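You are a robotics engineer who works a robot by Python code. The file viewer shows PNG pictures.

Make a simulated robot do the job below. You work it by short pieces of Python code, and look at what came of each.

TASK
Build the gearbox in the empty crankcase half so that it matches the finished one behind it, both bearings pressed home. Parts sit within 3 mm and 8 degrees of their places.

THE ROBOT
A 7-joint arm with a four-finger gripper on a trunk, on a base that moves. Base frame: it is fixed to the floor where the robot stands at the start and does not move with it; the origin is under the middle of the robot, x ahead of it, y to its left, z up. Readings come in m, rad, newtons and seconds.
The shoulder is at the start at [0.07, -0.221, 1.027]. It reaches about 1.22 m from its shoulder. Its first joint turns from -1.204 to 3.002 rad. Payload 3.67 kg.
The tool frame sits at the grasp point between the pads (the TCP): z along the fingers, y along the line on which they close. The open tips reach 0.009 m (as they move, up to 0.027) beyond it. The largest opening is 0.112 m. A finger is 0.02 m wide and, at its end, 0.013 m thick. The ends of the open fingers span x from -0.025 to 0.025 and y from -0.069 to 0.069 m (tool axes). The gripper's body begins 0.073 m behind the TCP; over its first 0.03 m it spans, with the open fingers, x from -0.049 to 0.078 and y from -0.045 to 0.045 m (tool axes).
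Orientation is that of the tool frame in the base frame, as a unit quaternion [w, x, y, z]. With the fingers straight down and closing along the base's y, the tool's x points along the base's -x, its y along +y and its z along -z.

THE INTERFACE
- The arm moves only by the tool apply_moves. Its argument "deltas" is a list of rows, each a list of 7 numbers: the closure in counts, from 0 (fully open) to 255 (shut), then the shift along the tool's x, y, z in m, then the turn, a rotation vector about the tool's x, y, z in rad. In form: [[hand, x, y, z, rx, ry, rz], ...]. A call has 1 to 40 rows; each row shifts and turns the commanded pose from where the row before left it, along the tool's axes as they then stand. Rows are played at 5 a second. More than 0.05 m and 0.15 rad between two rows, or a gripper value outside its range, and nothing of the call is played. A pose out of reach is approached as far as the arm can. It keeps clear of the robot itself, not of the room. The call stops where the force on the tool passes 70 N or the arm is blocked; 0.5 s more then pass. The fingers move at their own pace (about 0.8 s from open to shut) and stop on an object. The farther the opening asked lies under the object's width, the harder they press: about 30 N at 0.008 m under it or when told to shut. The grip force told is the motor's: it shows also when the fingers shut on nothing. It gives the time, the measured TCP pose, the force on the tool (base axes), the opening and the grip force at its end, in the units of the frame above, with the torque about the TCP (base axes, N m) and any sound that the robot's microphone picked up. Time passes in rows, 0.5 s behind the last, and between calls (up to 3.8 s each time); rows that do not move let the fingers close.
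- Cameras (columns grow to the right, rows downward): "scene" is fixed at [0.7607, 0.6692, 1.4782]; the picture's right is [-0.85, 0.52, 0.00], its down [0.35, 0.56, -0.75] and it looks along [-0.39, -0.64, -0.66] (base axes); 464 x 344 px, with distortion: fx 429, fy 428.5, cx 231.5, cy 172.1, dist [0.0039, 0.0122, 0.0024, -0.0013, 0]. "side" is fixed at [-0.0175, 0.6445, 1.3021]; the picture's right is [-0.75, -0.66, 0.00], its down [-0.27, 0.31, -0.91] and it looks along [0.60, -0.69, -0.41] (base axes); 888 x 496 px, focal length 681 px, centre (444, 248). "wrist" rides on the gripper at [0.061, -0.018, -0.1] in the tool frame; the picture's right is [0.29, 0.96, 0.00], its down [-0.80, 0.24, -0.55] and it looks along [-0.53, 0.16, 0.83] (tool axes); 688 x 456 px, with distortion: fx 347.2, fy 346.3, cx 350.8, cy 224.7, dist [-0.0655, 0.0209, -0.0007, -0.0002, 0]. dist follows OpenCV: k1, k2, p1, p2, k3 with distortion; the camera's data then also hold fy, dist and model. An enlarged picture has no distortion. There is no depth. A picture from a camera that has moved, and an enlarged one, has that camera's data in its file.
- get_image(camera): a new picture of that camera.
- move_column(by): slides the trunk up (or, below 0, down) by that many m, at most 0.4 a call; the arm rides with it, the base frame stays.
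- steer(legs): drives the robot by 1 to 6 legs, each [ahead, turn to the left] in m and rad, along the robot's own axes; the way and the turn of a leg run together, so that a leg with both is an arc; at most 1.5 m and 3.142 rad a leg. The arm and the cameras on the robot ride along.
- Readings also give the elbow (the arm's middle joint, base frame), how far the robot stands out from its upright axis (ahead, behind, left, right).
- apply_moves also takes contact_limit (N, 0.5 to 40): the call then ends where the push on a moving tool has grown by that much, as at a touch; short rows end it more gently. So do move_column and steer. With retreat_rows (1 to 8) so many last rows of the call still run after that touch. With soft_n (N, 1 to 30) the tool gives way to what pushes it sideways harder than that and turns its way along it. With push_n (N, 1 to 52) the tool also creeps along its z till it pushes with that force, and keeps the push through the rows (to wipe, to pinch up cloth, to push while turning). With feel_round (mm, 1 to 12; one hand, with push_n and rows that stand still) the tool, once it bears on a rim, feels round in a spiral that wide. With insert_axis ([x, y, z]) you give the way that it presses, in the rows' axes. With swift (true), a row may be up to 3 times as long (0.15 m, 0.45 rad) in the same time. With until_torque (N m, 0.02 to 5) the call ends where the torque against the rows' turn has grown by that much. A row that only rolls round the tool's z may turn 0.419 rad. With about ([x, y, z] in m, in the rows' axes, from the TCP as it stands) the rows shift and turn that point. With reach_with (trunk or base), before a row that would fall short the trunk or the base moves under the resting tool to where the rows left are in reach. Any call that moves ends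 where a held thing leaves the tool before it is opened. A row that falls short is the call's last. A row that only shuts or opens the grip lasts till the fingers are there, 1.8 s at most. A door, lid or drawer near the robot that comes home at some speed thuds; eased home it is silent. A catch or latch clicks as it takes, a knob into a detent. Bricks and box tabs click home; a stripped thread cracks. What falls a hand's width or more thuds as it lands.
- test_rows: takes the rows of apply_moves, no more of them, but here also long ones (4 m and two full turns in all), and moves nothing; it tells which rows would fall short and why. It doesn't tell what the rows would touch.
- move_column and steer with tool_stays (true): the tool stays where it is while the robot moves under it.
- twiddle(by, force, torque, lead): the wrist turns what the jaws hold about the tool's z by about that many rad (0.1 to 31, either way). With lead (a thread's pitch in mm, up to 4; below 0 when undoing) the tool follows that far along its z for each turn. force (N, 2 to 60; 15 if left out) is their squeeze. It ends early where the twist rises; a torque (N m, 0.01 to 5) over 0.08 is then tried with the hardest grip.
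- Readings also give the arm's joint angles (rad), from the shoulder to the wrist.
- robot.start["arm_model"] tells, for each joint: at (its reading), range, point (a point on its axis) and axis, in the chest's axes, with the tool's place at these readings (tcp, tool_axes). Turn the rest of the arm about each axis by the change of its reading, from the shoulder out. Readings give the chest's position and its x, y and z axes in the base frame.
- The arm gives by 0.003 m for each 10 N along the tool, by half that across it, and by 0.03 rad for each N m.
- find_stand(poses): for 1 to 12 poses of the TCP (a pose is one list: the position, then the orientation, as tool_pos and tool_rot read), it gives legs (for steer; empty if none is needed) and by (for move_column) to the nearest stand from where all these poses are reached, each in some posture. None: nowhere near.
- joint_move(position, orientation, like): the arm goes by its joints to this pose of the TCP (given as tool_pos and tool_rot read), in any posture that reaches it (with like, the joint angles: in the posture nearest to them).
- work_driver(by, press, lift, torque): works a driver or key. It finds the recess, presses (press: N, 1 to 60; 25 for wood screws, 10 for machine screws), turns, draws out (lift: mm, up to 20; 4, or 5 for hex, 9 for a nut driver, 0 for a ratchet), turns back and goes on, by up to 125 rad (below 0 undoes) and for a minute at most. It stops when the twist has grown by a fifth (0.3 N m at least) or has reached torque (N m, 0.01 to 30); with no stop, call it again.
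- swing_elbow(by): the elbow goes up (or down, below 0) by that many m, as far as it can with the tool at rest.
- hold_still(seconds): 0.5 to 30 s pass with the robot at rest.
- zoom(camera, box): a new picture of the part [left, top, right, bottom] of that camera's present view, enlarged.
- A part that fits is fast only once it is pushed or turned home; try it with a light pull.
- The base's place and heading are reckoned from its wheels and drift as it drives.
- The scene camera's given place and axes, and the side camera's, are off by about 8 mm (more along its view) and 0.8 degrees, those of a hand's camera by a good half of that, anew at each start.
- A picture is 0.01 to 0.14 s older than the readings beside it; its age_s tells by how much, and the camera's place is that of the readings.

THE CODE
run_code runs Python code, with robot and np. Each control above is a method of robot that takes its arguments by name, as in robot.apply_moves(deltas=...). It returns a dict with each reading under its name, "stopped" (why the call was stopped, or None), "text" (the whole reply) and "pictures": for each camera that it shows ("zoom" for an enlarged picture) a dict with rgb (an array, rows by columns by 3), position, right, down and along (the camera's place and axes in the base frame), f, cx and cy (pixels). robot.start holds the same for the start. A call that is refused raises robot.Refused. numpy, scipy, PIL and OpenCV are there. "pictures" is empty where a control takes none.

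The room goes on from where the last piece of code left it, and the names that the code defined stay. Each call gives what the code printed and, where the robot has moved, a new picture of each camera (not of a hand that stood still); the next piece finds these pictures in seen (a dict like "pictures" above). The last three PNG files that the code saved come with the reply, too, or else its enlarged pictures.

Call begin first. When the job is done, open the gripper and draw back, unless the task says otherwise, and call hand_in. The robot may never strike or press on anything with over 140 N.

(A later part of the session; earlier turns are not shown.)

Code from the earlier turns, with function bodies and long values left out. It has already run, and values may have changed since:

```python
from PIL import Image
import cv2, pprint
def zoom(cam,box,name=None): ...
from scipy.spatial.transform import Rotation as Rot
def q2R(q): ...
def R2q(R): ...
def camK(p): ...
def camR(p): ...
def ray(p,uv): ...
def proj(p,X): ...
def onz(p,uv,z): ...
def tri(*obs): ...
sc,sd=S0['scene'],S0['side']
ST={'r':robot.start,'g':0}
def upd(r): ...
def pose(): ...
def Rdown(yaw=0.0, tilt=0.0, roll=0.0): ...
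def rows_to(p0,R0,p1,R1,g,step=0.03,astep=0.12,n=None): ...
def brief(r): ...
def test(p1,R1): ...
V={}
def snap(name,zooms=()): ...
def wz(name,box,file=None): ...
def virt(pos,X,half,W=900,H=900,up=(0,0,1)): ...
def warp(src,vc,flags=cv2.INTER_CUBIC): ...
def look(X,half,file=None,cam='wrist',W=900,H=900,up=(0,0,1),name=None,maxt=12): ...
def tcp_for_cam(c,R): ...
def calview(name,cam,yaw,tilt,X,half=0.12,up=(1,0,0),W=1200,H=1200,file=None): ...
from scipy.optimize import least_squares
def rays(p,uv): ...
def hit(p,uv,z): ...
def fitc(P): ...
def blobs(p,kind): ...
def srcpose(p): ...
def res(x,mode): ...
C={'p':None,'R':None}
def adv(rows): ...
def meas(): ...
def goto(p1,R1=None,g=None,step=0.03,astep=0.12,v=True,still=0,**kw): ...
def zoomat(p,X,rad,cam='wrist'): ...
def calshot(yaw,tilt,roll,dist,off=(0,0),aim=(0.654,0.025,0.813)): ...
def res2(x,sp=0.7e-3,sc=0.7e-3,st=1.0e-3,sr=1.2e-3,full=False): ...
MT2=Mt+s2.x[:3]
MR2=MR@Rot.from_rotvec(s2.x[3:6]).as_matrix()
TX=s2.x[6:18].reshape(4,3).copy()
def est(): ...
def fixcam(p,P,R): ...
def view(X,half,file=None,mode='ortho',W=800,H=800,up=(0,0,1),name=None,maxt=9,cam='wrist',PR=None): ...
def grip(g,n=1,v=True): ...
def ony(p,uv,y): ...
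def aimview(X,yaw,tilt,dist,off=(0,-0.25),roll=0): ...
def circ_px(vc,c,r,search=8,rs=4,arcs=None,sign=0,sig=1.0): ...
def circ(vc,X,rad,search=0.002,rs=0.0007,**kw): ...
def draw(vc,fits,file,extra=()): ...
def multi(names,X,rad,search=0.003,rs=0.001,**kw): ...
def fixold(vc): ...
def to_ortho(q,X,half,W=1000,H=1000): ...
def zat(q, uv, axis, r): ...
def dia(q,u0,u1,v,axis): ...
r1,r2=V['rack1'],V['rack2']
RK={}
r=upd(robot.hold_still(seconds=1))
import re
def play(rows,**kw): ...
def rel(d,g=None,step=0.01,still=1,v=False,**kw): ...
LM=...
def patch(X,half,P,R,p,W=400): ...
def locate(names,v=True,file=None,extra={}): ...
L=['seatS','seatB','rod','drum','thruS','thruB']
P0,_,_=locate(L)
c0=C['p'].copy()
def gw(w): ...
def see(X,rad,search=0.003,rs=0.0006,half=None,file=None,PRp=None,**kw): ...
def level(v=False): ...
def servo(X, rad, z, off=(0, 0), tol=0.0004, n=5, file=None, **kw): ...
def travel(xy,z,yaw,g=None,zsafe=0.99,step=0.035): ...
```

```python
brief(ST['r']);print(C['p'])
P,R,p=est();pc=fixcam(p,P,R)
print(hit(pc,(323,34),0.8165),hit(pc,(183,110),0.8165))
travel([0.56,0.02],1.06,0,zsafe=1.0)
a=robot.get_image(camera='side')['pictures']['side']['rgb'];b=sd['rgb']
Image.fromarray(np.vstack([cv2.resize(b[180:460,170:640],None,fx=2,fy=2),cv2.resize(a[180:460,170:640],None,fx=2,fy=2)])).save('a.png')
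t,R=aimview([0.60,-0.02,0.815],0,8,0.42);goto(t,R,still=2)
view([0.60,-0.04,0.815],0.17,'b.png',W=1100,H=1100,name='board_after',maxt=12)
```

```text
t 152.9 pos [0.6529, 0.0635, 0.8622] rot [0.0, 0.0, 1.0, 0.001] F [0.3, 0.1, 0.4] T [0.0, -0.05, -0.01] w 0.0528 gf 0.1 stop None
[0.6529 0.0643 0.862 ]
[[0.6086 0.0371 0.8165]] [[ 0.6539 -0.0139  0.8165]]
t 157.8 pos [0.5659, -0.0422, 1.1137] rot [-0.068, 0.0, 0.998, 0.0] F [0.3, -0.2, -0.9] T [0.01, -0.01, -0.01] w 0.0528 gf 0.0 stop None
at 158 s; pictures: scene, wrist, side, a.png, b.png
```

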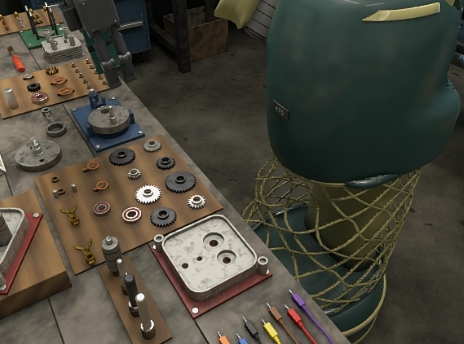

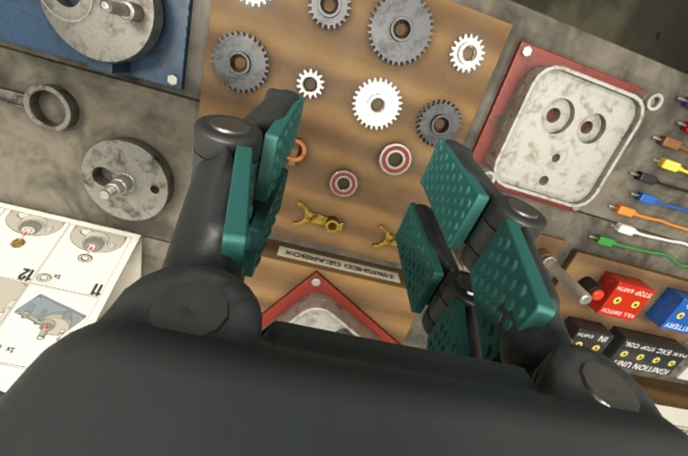

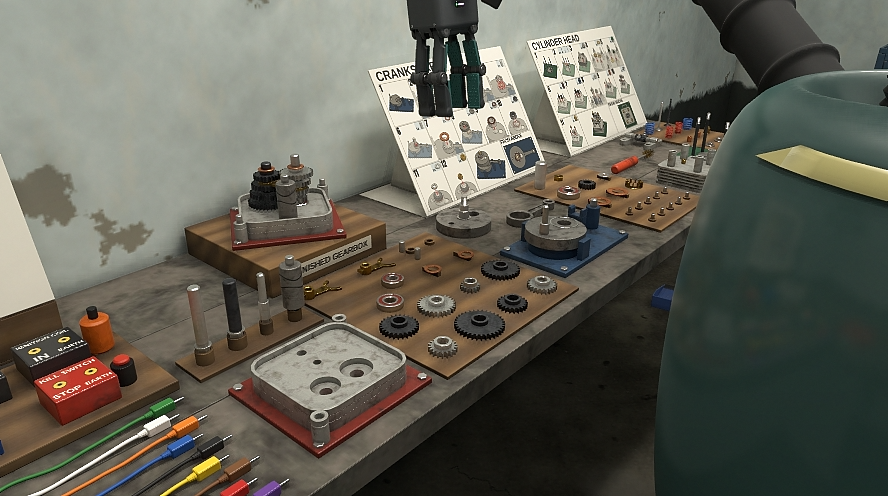

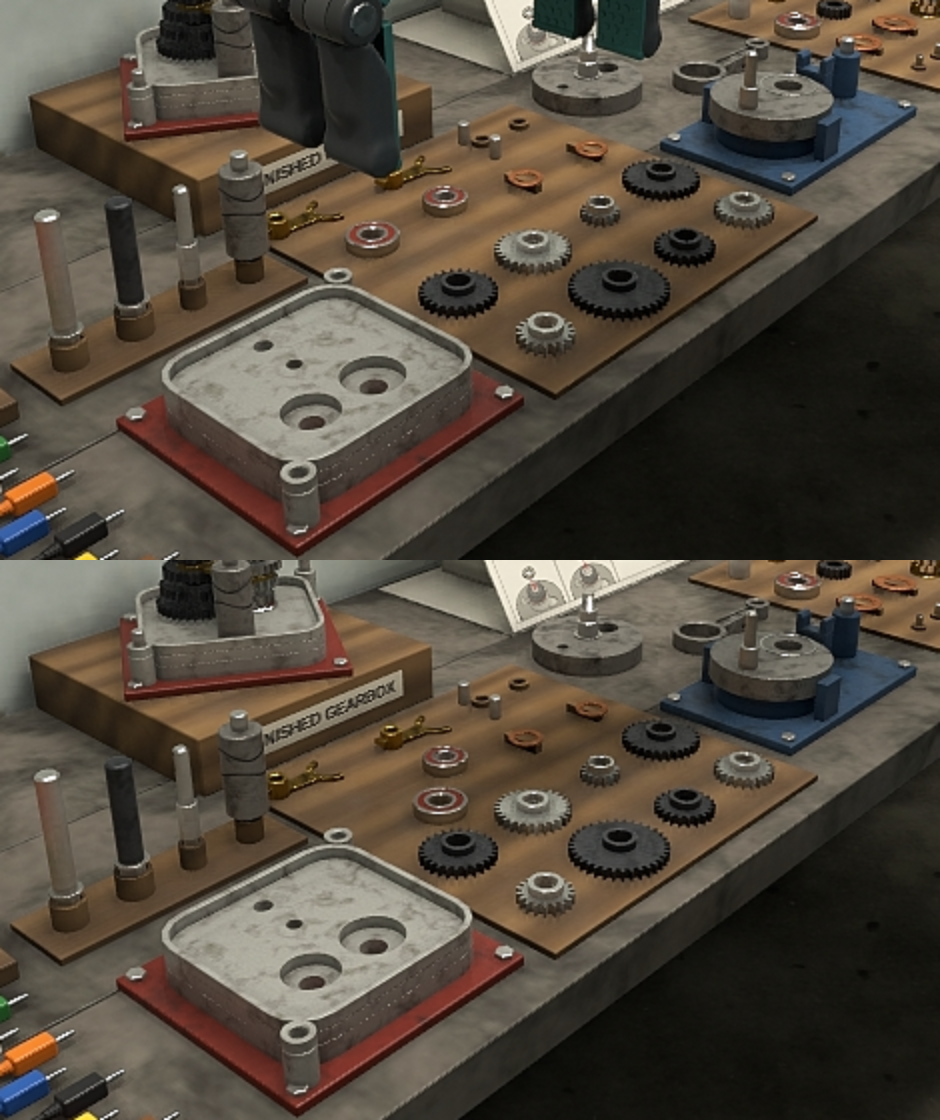

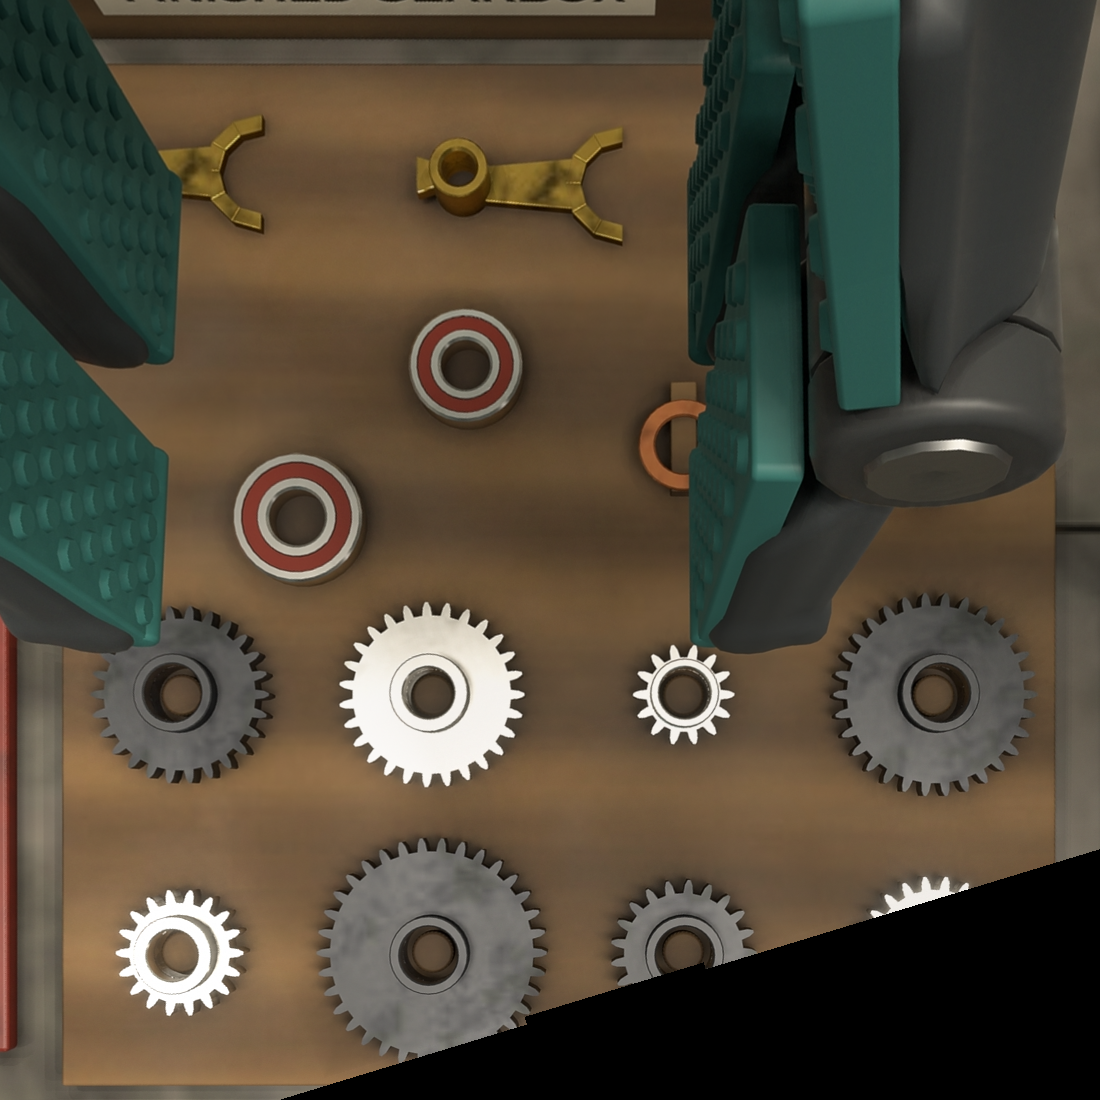

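```python
ba=V['board_after']
OV={k:to_ortho(fixold(V[k]),[0.55,-0.04,0.821],0.17,1500,1500) for k in('b1v','b2v','b3v','b6v','b7v')}
V.update({k+'o':v for k,v in OV.items()})
G={}
for k,uv in {'B3':(175,692),'S4':(429,692),'S1':(685,692),'B2':(939,692),'S2':(170,954),'B1':(428,954),'B4':(685,954)}.items():
    X=hit(ba,uv,0.821)[0];f=circ(ba,X,0.012,search=0.001,rs=0.002);G[k]=f['c'];print(k,f['c'],round(f['r']*2e3,1),round(f['fr'],2))
G['S3']=np.array([G['B4'][0],G['B2'][1],0.821])
f=circ(ba,[0.6086,0.0371,0.8165],0.0165);print(f['c'],f['r']);BB=f['c']
NT={'B1':36,'B2':32,'B3':28,'B4':22,'S1':14,'S2':18,'S3':22,'S4':28}
def clear(c,yaw,w,obst,off=0,th=0.013):
    R=Rdown(yaw)[:2,:2];m=1
    for o,r_ in obst:
        q=np.abs(R.T@(np.array(o[:2])-np.array(c[:2]))+[off,0])
        dx=max(0,q[0]-0.025);dy=max(0,w/2-q[1],q[1]-w/2-th);m=min(m,np.hypot(dx,dy)-r_)
    return m
ob=[(G['S4'],0.029),(G['B3'],0.028),(TX[1],0.0175)]
print([(y,round(clear(BB,y,0.046,ob)*1e3,1)) for y in range(-90,91,10)])
```

```text
B3 [0.5554 0.0745 0.821 ] 23.2 1.0
S4 [ 0.5553 -0.0035  0.821 ] 23.0 0.89
S1 [ 0.5553 -0.0813  0.821 ] 19.8 0.8
B2 [ 0.5553 -0.1592  0.821 ] 23.1 0.97
S2 [0.4754 0.0745 0.821 ] 23.1 0.84
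B1 [ 0.4755 -0.0035  0.821 ] 23.0 1.0
B4 [ 0.4756 -0.0813  0.821 ] 22.8 0.65
[0.6099 0.038  0.8165] 0.017038126295324092
[(-90, np.float64(-6.2)), (-80, np.float64(-4.6)), (-70, np.float64(0.1)), (-60, np.float64(3.0)), (-50, np.float64(3.5)), (-40, np.float64(1.9)), (-30, np.float64(-1.7)), (-20, np.float64(-4.2)), (-10, np.float64(-3.1)), (0, np.float64(1.1)), (10, np.float64(-3.7)), (20, np.float64(-6.1)), (30, np.float64(-4.8)), (40, np.float64(-1.0)), (50, np.float64(1.3)), (60, np.float64(1.5)), (70, np.float64(-0.2)), (80, np.float64(-3.9)), (90, np.float64(-6.2))]
at 158 s; pictures: none, as the robot has not moved
```

```python
goto([0.59,0.0,1.02],Rdown(0),v=False)
travel(BB,0.862,-55,g=gw(0.047),zsafe=0.96)
level(True)
f=servo(BB,0.0167,0.856,file='a.png',sign=1)
```

```text
tilt was [2.4 0.2 0. ]
 servo [0.6084 0.0381 0.8165] r 16.97 fr 0.97 err [-0.17 -0.48 -7.  ]
 servo [0.6091 0.0377 0.8165] r 16.86 fr 0.93 err [-1.07 -0.05  0.8 ]
 servo [0.6084 0.0368 0.8165] r 17.0 fr 0.97 err [-0.21  0.59  0.1 ]
 servo [0.6089 0.0375 0.8165] r 16.94 fr 0.98 err [ 0.03 -0.25  0.62]
at 164 s; pictures: scene, wrist, side, a.png
```

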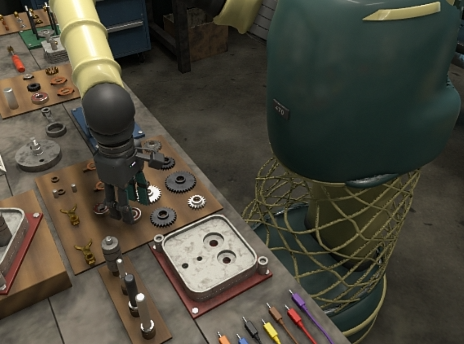

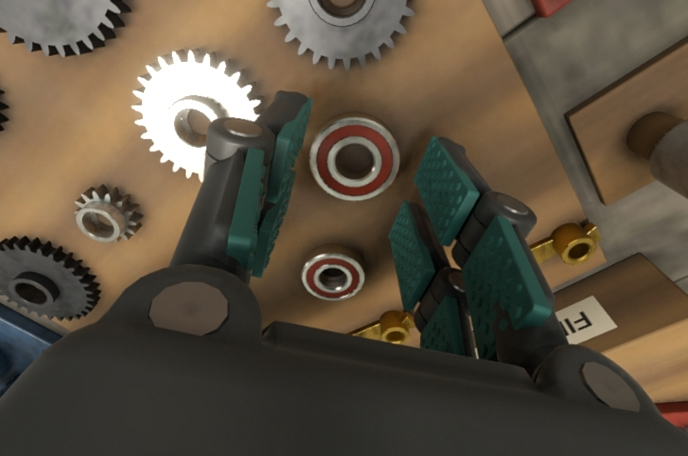

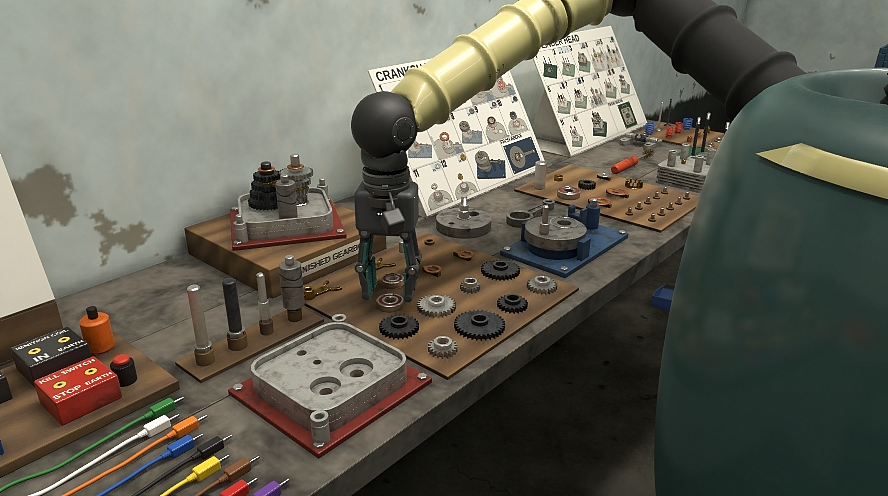

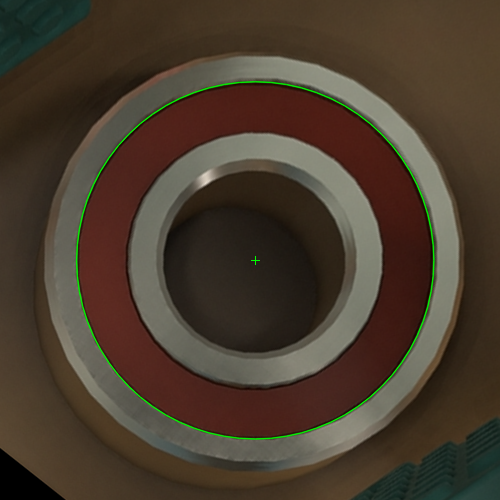

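```python
def down(dz,lim=4,step=0.002,v=True):
    n=max(1,int(np.ceil(abs(dz)/step)));d=C['R'].T@np.array([0,0,-dz/n])
    r=play([[ST['g'],*map(float,d),0,0,0]]*n,contact_limit=lim)
    if v: brief(r)
    return r
def downto(z,lim=4,step=0.002,v=True):
    P,_,_=est();return down(P[2]-z,lim,step,v)
r=downto(0.8377)
f=see(f['c'],0.017,sign=1,rs=0.0004);print(f['tool'],f['r'],f['fr'],f['P'])
if not r['stopped'] and np.linalg.norm(f['tool'][:2])<0.0015:
    r=grip(gw(0.025),3)
    f=see(f['c'],0.017,sign=1,rs=0.0004);print(f['tool'],f['r'],f['fr'],f['P'])
    HB=f['tool'].copy()
    r=rel([0,0,0.03],v=True,step=0.005)
    P,R,p=est();f=see(P+R@HB,0.017,sign=1,rs=0.0004,file='a.png');print(f['tool'],f['r'],f['fr'],f['P'])
```

```text
t 166.6 pos [0.6085, 0.0374, 0.8363] rot [0.001, 0.463, 0.886, -0.001] F [0.2, 0.5, -0.2] T [0.03, 0.02, 0.01] w 0.0466 gf 0.1 stop None
[ 0.0006 -0.0007  0.0203] 0.016796032252027752 0.9777777777777777 [0.6092 0.0372 0.8368]
t 167.5 pos [0.6077, 0.0371, 0.8376] rot [0.001, 0.463, 0.886, -0.001] F [0.3, -0.2, 1.2] T [0.0, 0.01, -0.01] w 0.0382 gf 29.7 stop None
[-0.0004 -0.      0.0213] 0.01699188541813661 0.9333333333333333 [0.6087 0.0373 0.8378]
t 169.6 pos [0.6088, 0.0384, 0.8673] rot [0.0, 0.461, 0.887, -0.001] F [-0.5, -0.6, 0.2] T [0.04, 0.03, -0.03] w 0.0382 gf 30.1 stop None
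[-0.0005 -0.      0.0213] 0.017000286466234298 0.9333333333333333 [0.6095 0.0386 0.8674]
at 170 s; pictures: scene, wrist, side, a.png
```

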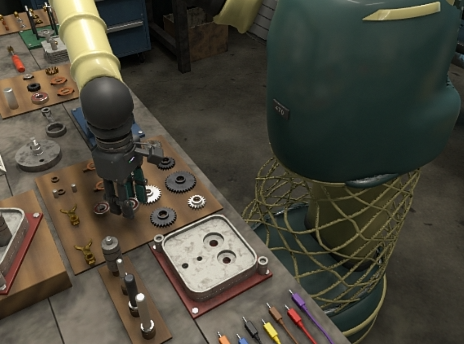

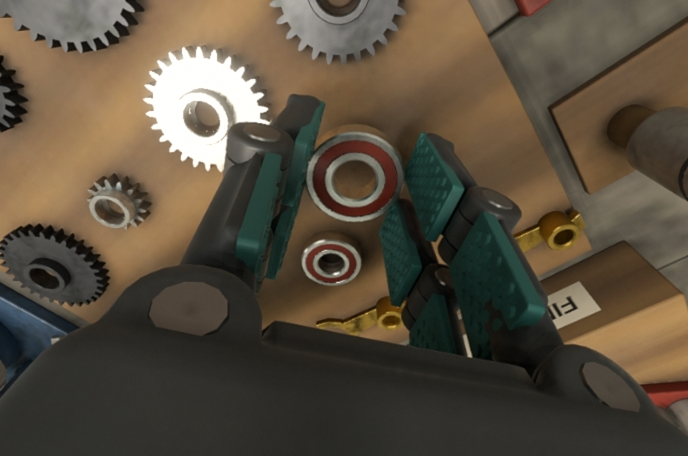

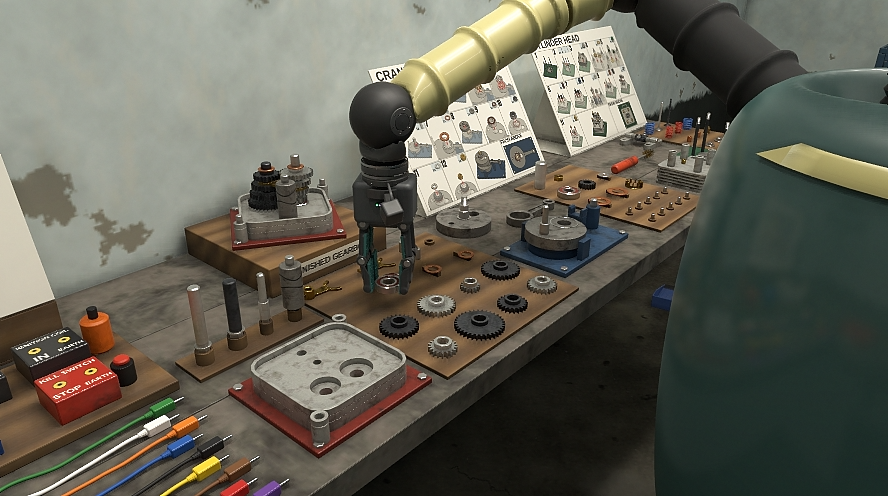

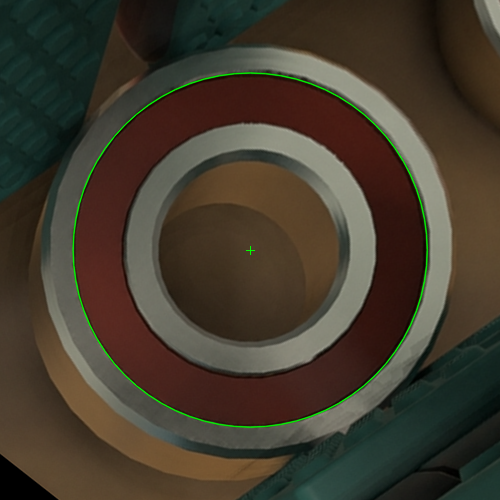

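```python
def align(H,T,zb,L,tol=0.00025,n=7,ztol=0.0009,extra={}):
    # H: held point in the tool frame; T: target xy; zb: wanted height of that point
    for i in range(n):
        P,R,p=locate(L,v=(i==0),extra=extra);X=P+R@np.array(H)
        e=np.array([T[0],T[1],zb])-X
        print('  align err',np.round(e*1e3,2))
        if np.linalg.norm(e[:2])<tol and abs(e[2])<ztol or i==n-1: break
        if abs(e[2])<ztol: e[2]=0
        rel(e*(1 if np.linalg.norm(e)>0.0006 else 0.9),step=0.005)
    return P,R,p,e
HB=np.array([-0.0005,0,0.0318])
SB=np.array([0.5040,0.1987]);SS=np.array([0.5040,0.2467])
travel(SB,0.885,-90,zsafe=0.93)
level(True)
P,R,p=est();f=see(P+R@(HB-[0,0,0.0105]),0.017,sign=1,rs=0.0004);print(f['tool'],f['r'],f['fr'])
P,R,p,e=align(HB,SB,0.834,['seatS','thruS','rod','drum','boss2'])
view([0.51,0.215,0.83],0.05,'a.png')
```

```text
tilt was [ 3.4 -3.   0. ]
[-0.0005 -0.0001  0.0213] 0.01697500209202659 0.9333333333333333
loc [0.5056 0.199  0.8853] dP [ 0.05  0.26 -0.46] tilt [ 7.5 -2.3] [('seatS', 0.88), ('thruS', 1.0), ('rod', 1.0), ('drum', 1.0)] res 0.04
  align err [ -1.64   0.01 -19.45]
  align err [-0.07 -1.15 -1.02]
  align err [ 0.21 -0.15  0.56]
  align err [0.31 0.32 0.98]
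  align err [0.1  0.45 0.48]
  align err [-0.47 -0.04  0.6 ]
  align err [ 0.13 -1.02  0.43]
at 177 s; pictures: scene, wrist, side, a.png
```

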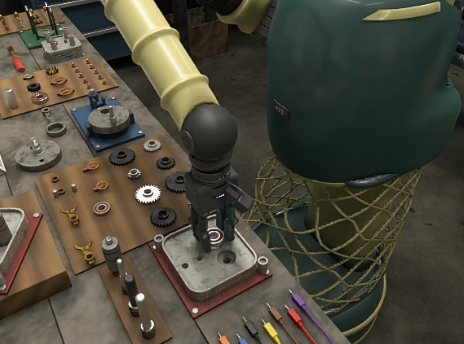

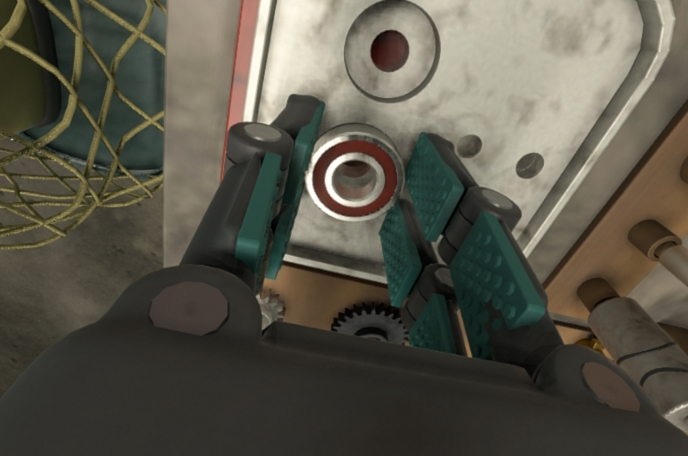

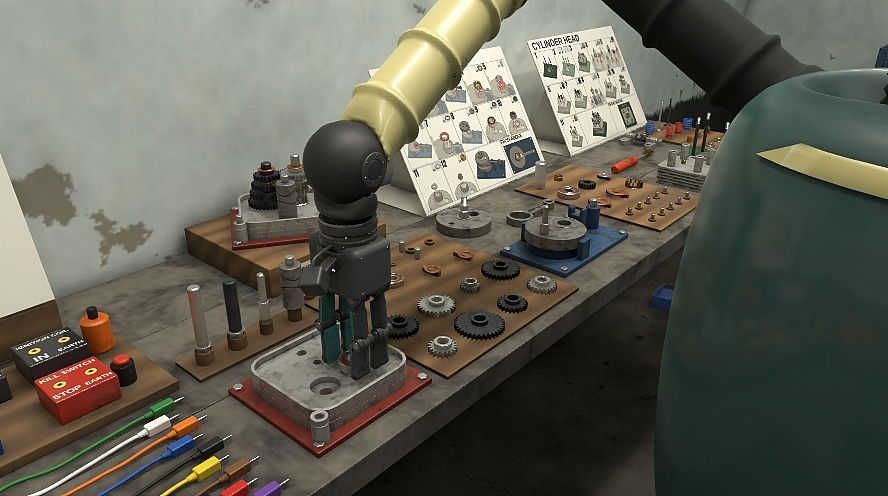

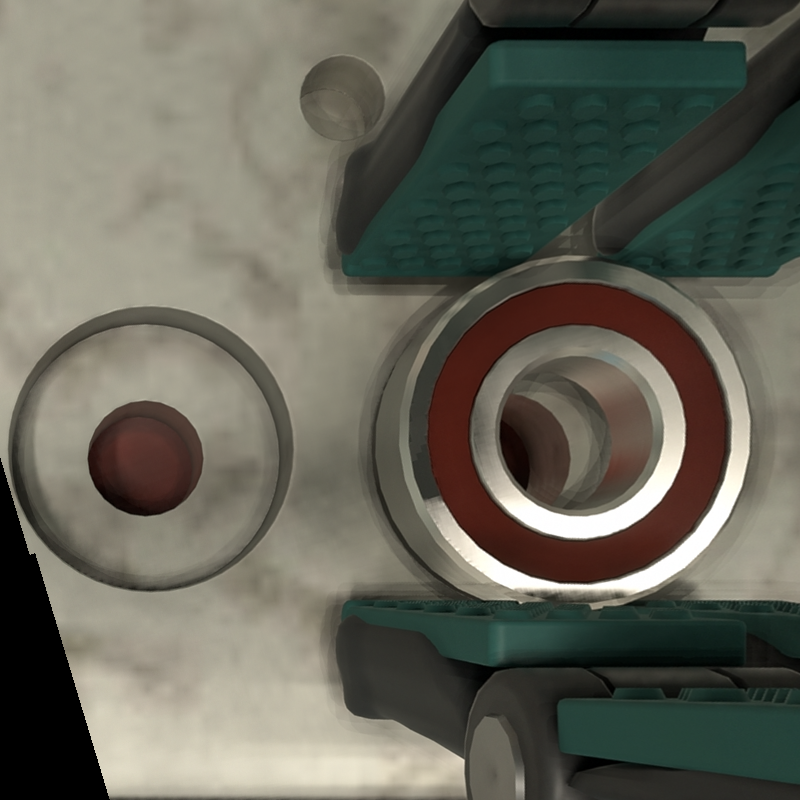

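```python
def align(H,T,zb,L,tol=0.00035,n=10,ztol=0.0012,extra={},v=True):
    for i in range(n):
        P,R,p=locate(L,v=(i==0 and v),extra=extra);X=P+R@np.array(H)
        e=np.array([T[0],T[1],zb])-X
        if v: print('  align err',np.round(e*1e3,2))
        if np.linalg.norm(e[:2])<tol and abs(e[2])<ztol or i==n-1: break
        d=e.copy()
        if abs(d[2])<ztol: d[2]=0
        if np.linalg.norm(d[:2])<0.0012: d[:2]*=0.6
        rel(d,step=0.005)
    return P,R,p,e
LB=['seatS','thruS','rod','drum']
P,R,p,e=align(HB,SB,0.8325,LB)
r=down(0.0058,lim=6,step=0.001)
P,R,p=locate(LB);print('bottom',P+R@HB)
f=see(P+R@(HB-[0,0,0.0105]),0.017,sign=1,rs=0.0004,PRp=(P,R,p));print(f['c'],f['tool'],f['r'],f['fr'])
```

```text
loc [0.5038 0.2001 0.8654] dP [0.09 0.56 0.17] tilt [ 4.6 -1.2] [('seatS', 0.98), ('thruS', 1.0), ('rod', 0.98), ('drum', 1.0)] res 0.04
  align err [ 0.13 -1.02 -1.08]
  align err [ 0.59 -0.5  -0.29]
  align err [-0.62  0.97 -0.67]
  align err [ 0.28  0.19 -1.07]
t 180.6 pos [0.5034, 0.1985, 0.8593] rot [-0.001, 0.707, 0.707, 0.002] F [-0.3, 0.2, -0.9] T [-0.01, -0.02, -0.02] w 0.0382 gf 29.6 stop None
loc [0.5036 0.1988 0.8594] dP [-0.02  0.22  0.19] tilt [ 4.5 -0.9] [('seatS', 0.9), ('thruS', 1.0), ('rod', 1.0), ('drum', 1.0)] res 0.05
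bottom [0.5036 0.1984 0.8276]
[0.5035 0.1984 0.8381] [-0.0005 -0.0001  0.0213] 0.017007835612504428 0.9833333333333333
at 181 s; pictures: scene, wrist, side, 685_zoom.png, 686_zoom.png, 687_zoom.png
```

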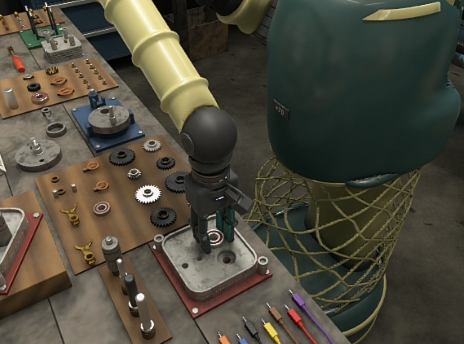

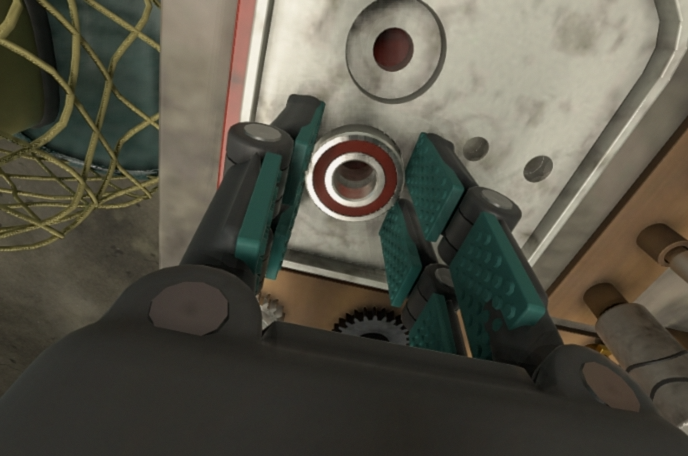

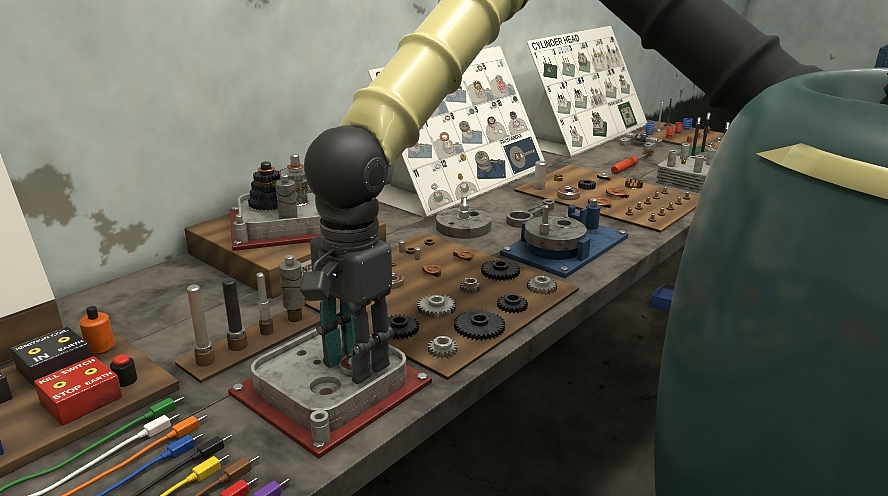

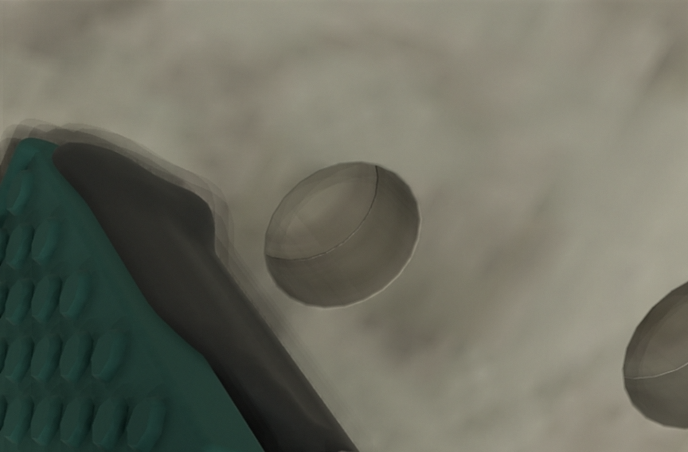

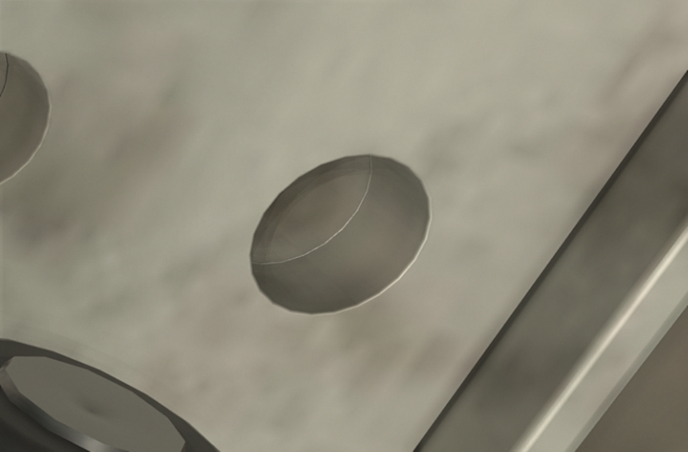

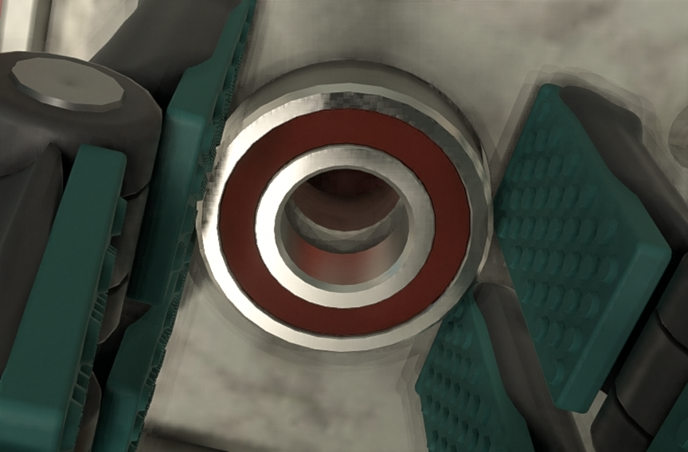

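```python
r=down(0.002,lim=6,step=0.0007)
P,R,p=locate(LB);print('bottom',P+R@HB)
r=grip(gw(0.048),3);print(r['text'][-300:])
rel([0,0,0.02],step=0.005)
def ringz(Xg,rad,PRp,**kw):
    # height from the ring's apparent size, and from its known xy
    f=see(Xg,rad,PRp=PRp,search=0.004,rs=0.001,**kw);c=f['vc']['position']
    zs=c[2]-(c[2]-Xg[2])*rad/f['r'];d=f['c']-c;t=((np.array(Xg[:2])-c[:2])@d[:2])/(d[:2]@d[:2])
    print('z by size',round(zs,4),'z by place',round(c[2]+t*d[2],4),'side err',np.round((c+t*d-Xg)[:2]*1e3,2),'fr',round(f['fr'],2))
    return f
PRp=locate(LB);f=ringz([*SB,0.834],0.017,PRp,sign=1,file='a.png')
z=zoom('side',[320,335,400,390],'b.png')
```

```text
t 181.4 pos [0.5037, 0.1982, 0.8577] rot [-0.001, 0.707, 0.707, 0.002] F [2.7, -0.8, 0.6] T [-0.05, -0.05, -0.02] w 0.0382 gf 29.7 stop None
loc [0.5037 0.1987 0.8577] dP [-0.11  0.59 -0.21] tilt [ 4.3 -2. ] [('seatS', 0.89), ('thruS', 1.0), ('rod', 1.0), ('drum', 1.0)] res 0.05
bottom [0.5038 0.1983 0.8259]
t 182.4 pos [0.5029, 0.1986, 0.8566] rot [-0.001, 0.707, 0.707, 0.002] F [0.6, 0.0, 0.3] T [0.0, 0.03, 0.0] w 0.0476 gf 0.1 stop None
llow a turn about the tool's z of: [2.618, -3.142]
trunk travel left (down, up): [-0.476, 0.364]
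robot x, y, heading: [-0.0002, -0.006, -0.002]
stands out: [0.6, 0.28, 0.3, 0.315]
chest position: [-0.0007, -0.0003, 1.0289]
chest axes: [[1.0, 0.0, -0.0002], [0.0, 1.0, 0.0001], [0.0002, -0.0001, 1.0]]
loc [0.5046 0.1993 0.8763] dP [0.35 1.08 0.02] tilt [ 4.8 -1.8] [('seatS', 0.91), ('thruS', 1.0), ('rod', 0.82), ('drum', 1.0)] res 0.05
z by size 0.8309 z by place 0.8317 side err [-0.14 -0.05] fr 0.99
at 184 s; pictures: scene, wrist, side, a.png, b.png
```

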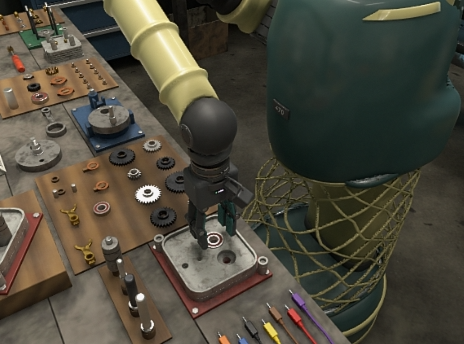

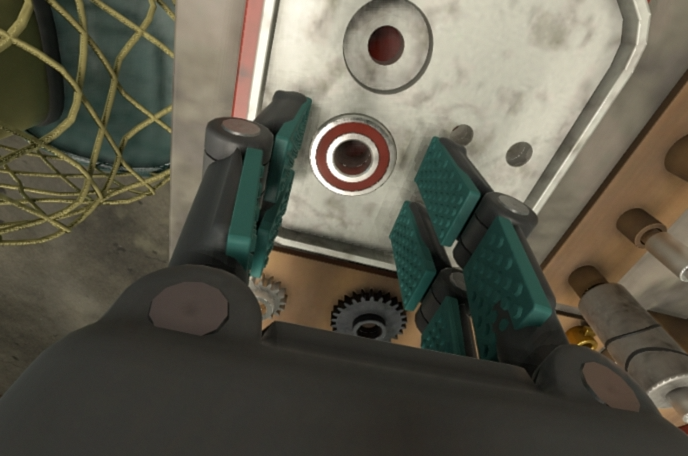

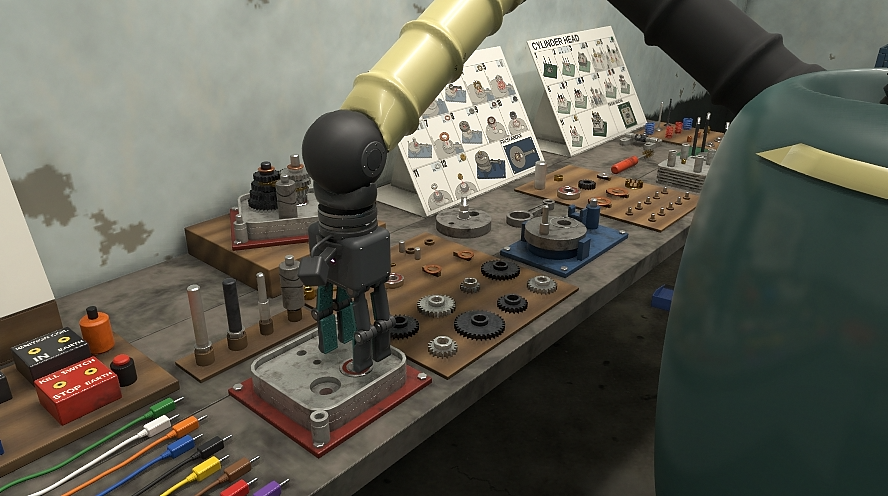

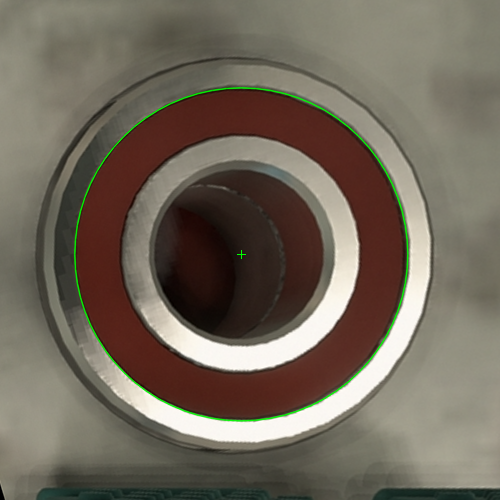

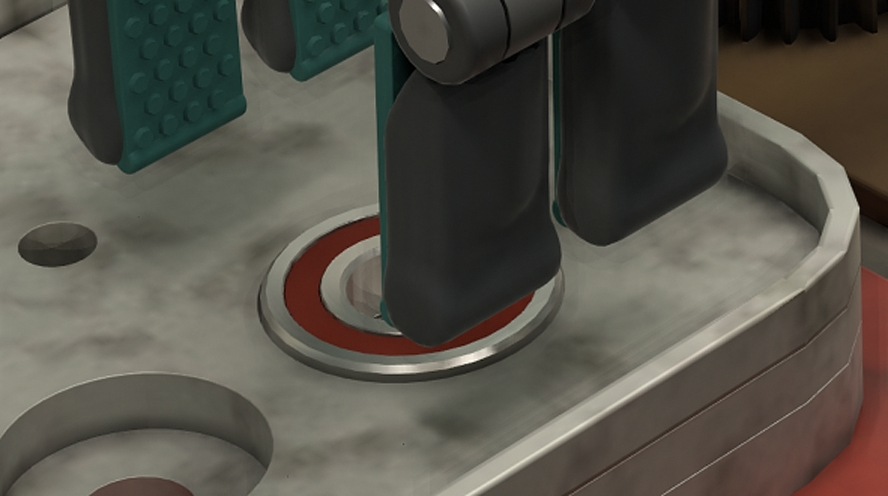

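```python
grip(255,4)
P,R,p,e=align([0,0,0.027],SB,0.837,LB,tol=0.0008)
r=down(0.008,lim=5,step=0.001)
P0,_,_=locate(LB)
r=play([[255,0,0,0,0,0,0]]*12,push_n=45);print(r['text'])
P1,_,_=locate(LB);print(P1-P0)
```

```text
t 185.1 pos [0.5033, 0.1981, 0.8763] rot [-0.001, 0.707, 0.707, 0.002] F [0.2, 0.2, -0.7] T [0.02, 0.01, 0.05] w 0.0 gf 24.7 stop None
loc [0.5039 0.1996 0.8764] dP [0.45 0.8  0.13] tilt [ 4.8 -1.8] [('seatS', 0.97), ('thruS', 1.0), ('rod', 1.0), ('drum', 1.0)] res 0.04
  align err [  0.01  -1.04 -12.38]
  align err [-0.2   1.16 -0.59]
  align err [-0.1   0.13 -0.76]
t 188.5 pos [0.5039, 0.1989, 0.8565] rot [-0.001, 0.707, 0.707, 0.002] F [0.1, 0.1, 0.9] T [0.02, 0.01, 0.04] w 0.0 gf 24.2 stop None
loc [0.5034 0.199  0.8572] dP [-0.66  0.77 -0.02] tilt [ 4.7 -2.4] [('seatS', 0.91), ('thruS', 1.0), ('rod', 1.0), ('drum', 1.0)] res 0.05
time: 191.0
tool_pos: [0.5039, 0.1991, 0.8565]
tool_rot: [0.002, 0.707, 0.707, 0.002]
ft_force: [-1.0, -4.2, 43.9]
mean force: [-0.48, -3.06, 38.87]
torque: [-0.25, 0.2, 0.08]
width: 0.0
grasp_force: 22.1
joint angles: [2.176, 0.063, 1.136, 1.991, 2.042, 1.026, 0.087]
elbow: [0.507, -0.2202, 1.3097]
joints allow a turn about the tool's z of: [2.618, -3.142]
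trunk travel left (down, up): [-0.476, 0.364]
robot x, y, heading: [-0.0002, -0.006, -0.002]
stands out: [0.598, 0.28, 0.3, 0.314]
chest position: [-0.0009, -0.0009, 1.0282]
chest axes: [[1.0, 0.0, 0.0018], [0.0, 1.0, 0.0012], [-0.0018, -0.0012, 1.0]]
heard: snap
loc [0.5034 0.1991 0.857 ] dP [-0.78  0.53  0.57] tilt [ 0.7 -6.3] [('seatS', 0.91), ('thruS', 1.0), ('rod', 1.0), ('drum', 1.0)] res 0.06
[-0.0001  0.0002 -0.0002]
at 191 s; pictures: scene, wrist, side, 733_zoom.png, 734_zoom.png, 735_zoom.png
```

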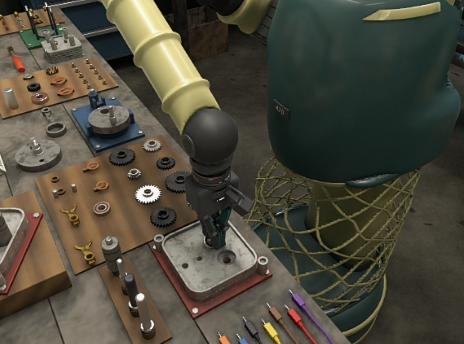

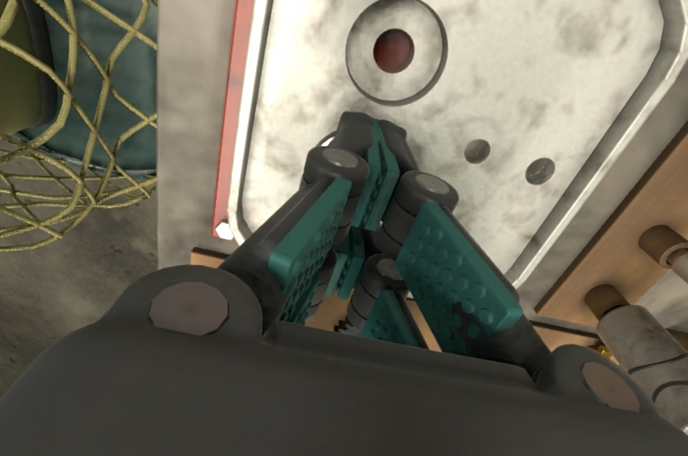

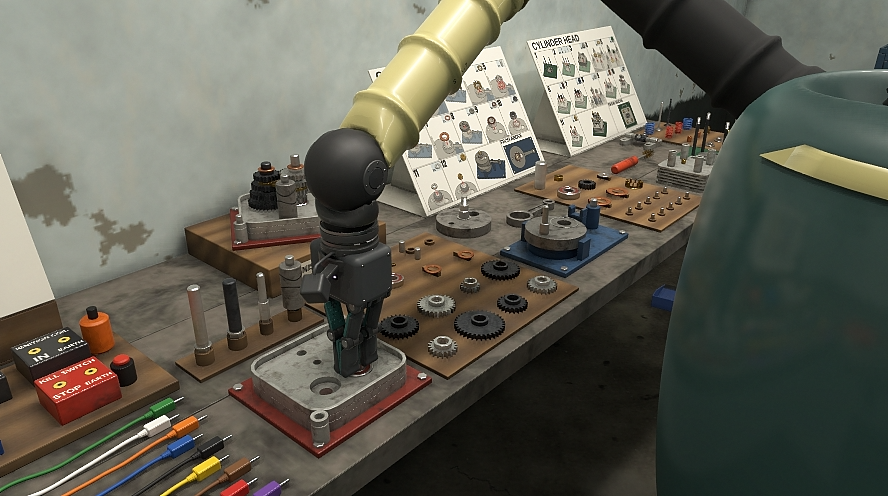

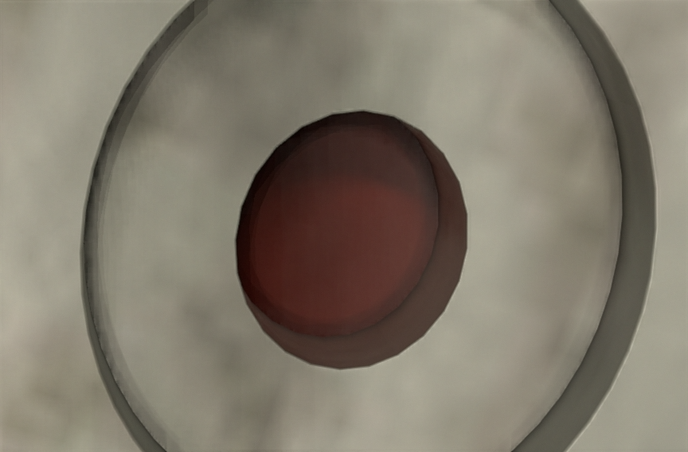

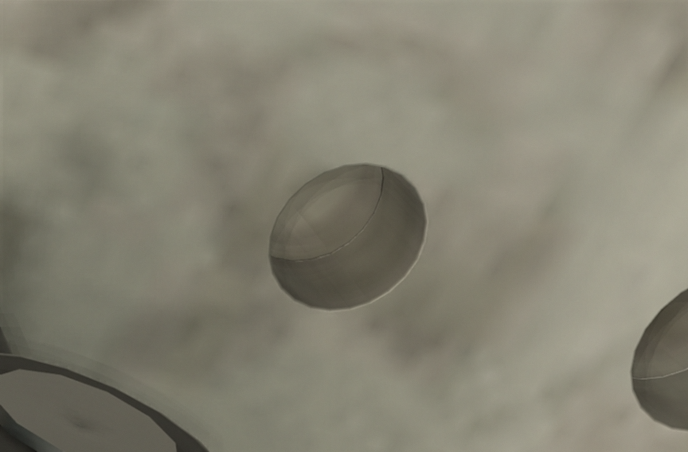

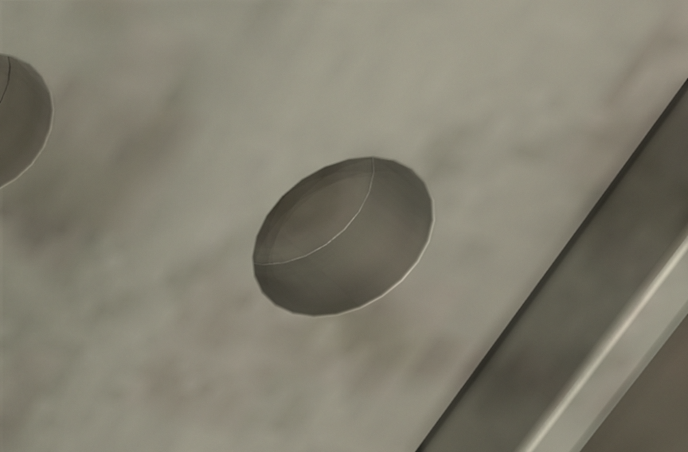

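```python
def resync():
    P,R,_=est();d=P-C['p'];C['p']=P;print('resync',np.round(d*1e3,1),'rot',np.round(Rot.from_matrix(R@C['R'].T).as_rotvec()*1e3,1))
def heard(r):
    m=re.findall(r'heard:.*',r['text']);return m
def brief(r):
    print('t',r['time'],'pos',r['tool_pos'],'F',r['ft_force'],'T',r['torque'],'w',r['width'],'gf',r['grasp_force'],'stop',r['stopped'],heard(r))
_am=robot.apply_moves
HEARD=[]
def upd(r):
    ST['r']=r
    if heard(r): HEARD.append((r['time'],heard(r)));print('SOUND',r['time'],heard(r))
    return r
rel([0,0,0.04],step=0.005,v=True);resync()
grip(gw(0.047),2)
PRp=locate(LB);f=ringz([*SB,0.8315],0.017,PRp,sign=1)
travel(TX[1],0.862,0,g=gw(0.044),zsafe=0.95)
f=servo(TX[1],0.0148,0.856,file='a.png',sign=1,tol=0.0006)
```

```text
t 193.1 pos [0.5051, 0.1987, 0.8803] F [0.2, -0.7, 0.1] T [-0.01, 0.01, -0.01] w 0.0 gf 25.0 stop None []
resync [  0.9   0.5 -15.8] rot [-1.6 -1.3 -2.2]
t 194.1 pos [0.5055, 0.1984, 0.8806] F [0.0, -0.6, -0.1] T [0.0, 0.0, 0.0] w 0.0467 gf 0.1 stop None []
loc [0.5047 0.1991 0.8804] dP [-0.74  0.23 -0.64] tilt [ 2.  -3.9] [('seatS', 0.88), ('thruS', 0.99), ('rod', 0.89), ('drum', 1.0)] res 0.05
z by size 0.8313 z by place 0.8316 side err [-0.09 -0.03] fr 0.97
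 servo [ 0.656  -0.0154  0.8165] r 14.79 fr 0.87 err [ 1.77  0.63 -3.16]
 servo [ 0.6561 -0.0157  0.8165] r 14.75 fr 0.98 err [ 0.06  0.57 -1.3 ]
 servo [ 0.6551 -0.0149  0.8165] r 14.78 fr 0.98 err [-0.62 -0.19  0.54]
 servo [ 0.6553 -0.0142  0.8165] r 14.78 fr 0.97 err [-0.18 -0.37  0.86]
at 202 s; pictures: scene, wrist, side, a.png
```

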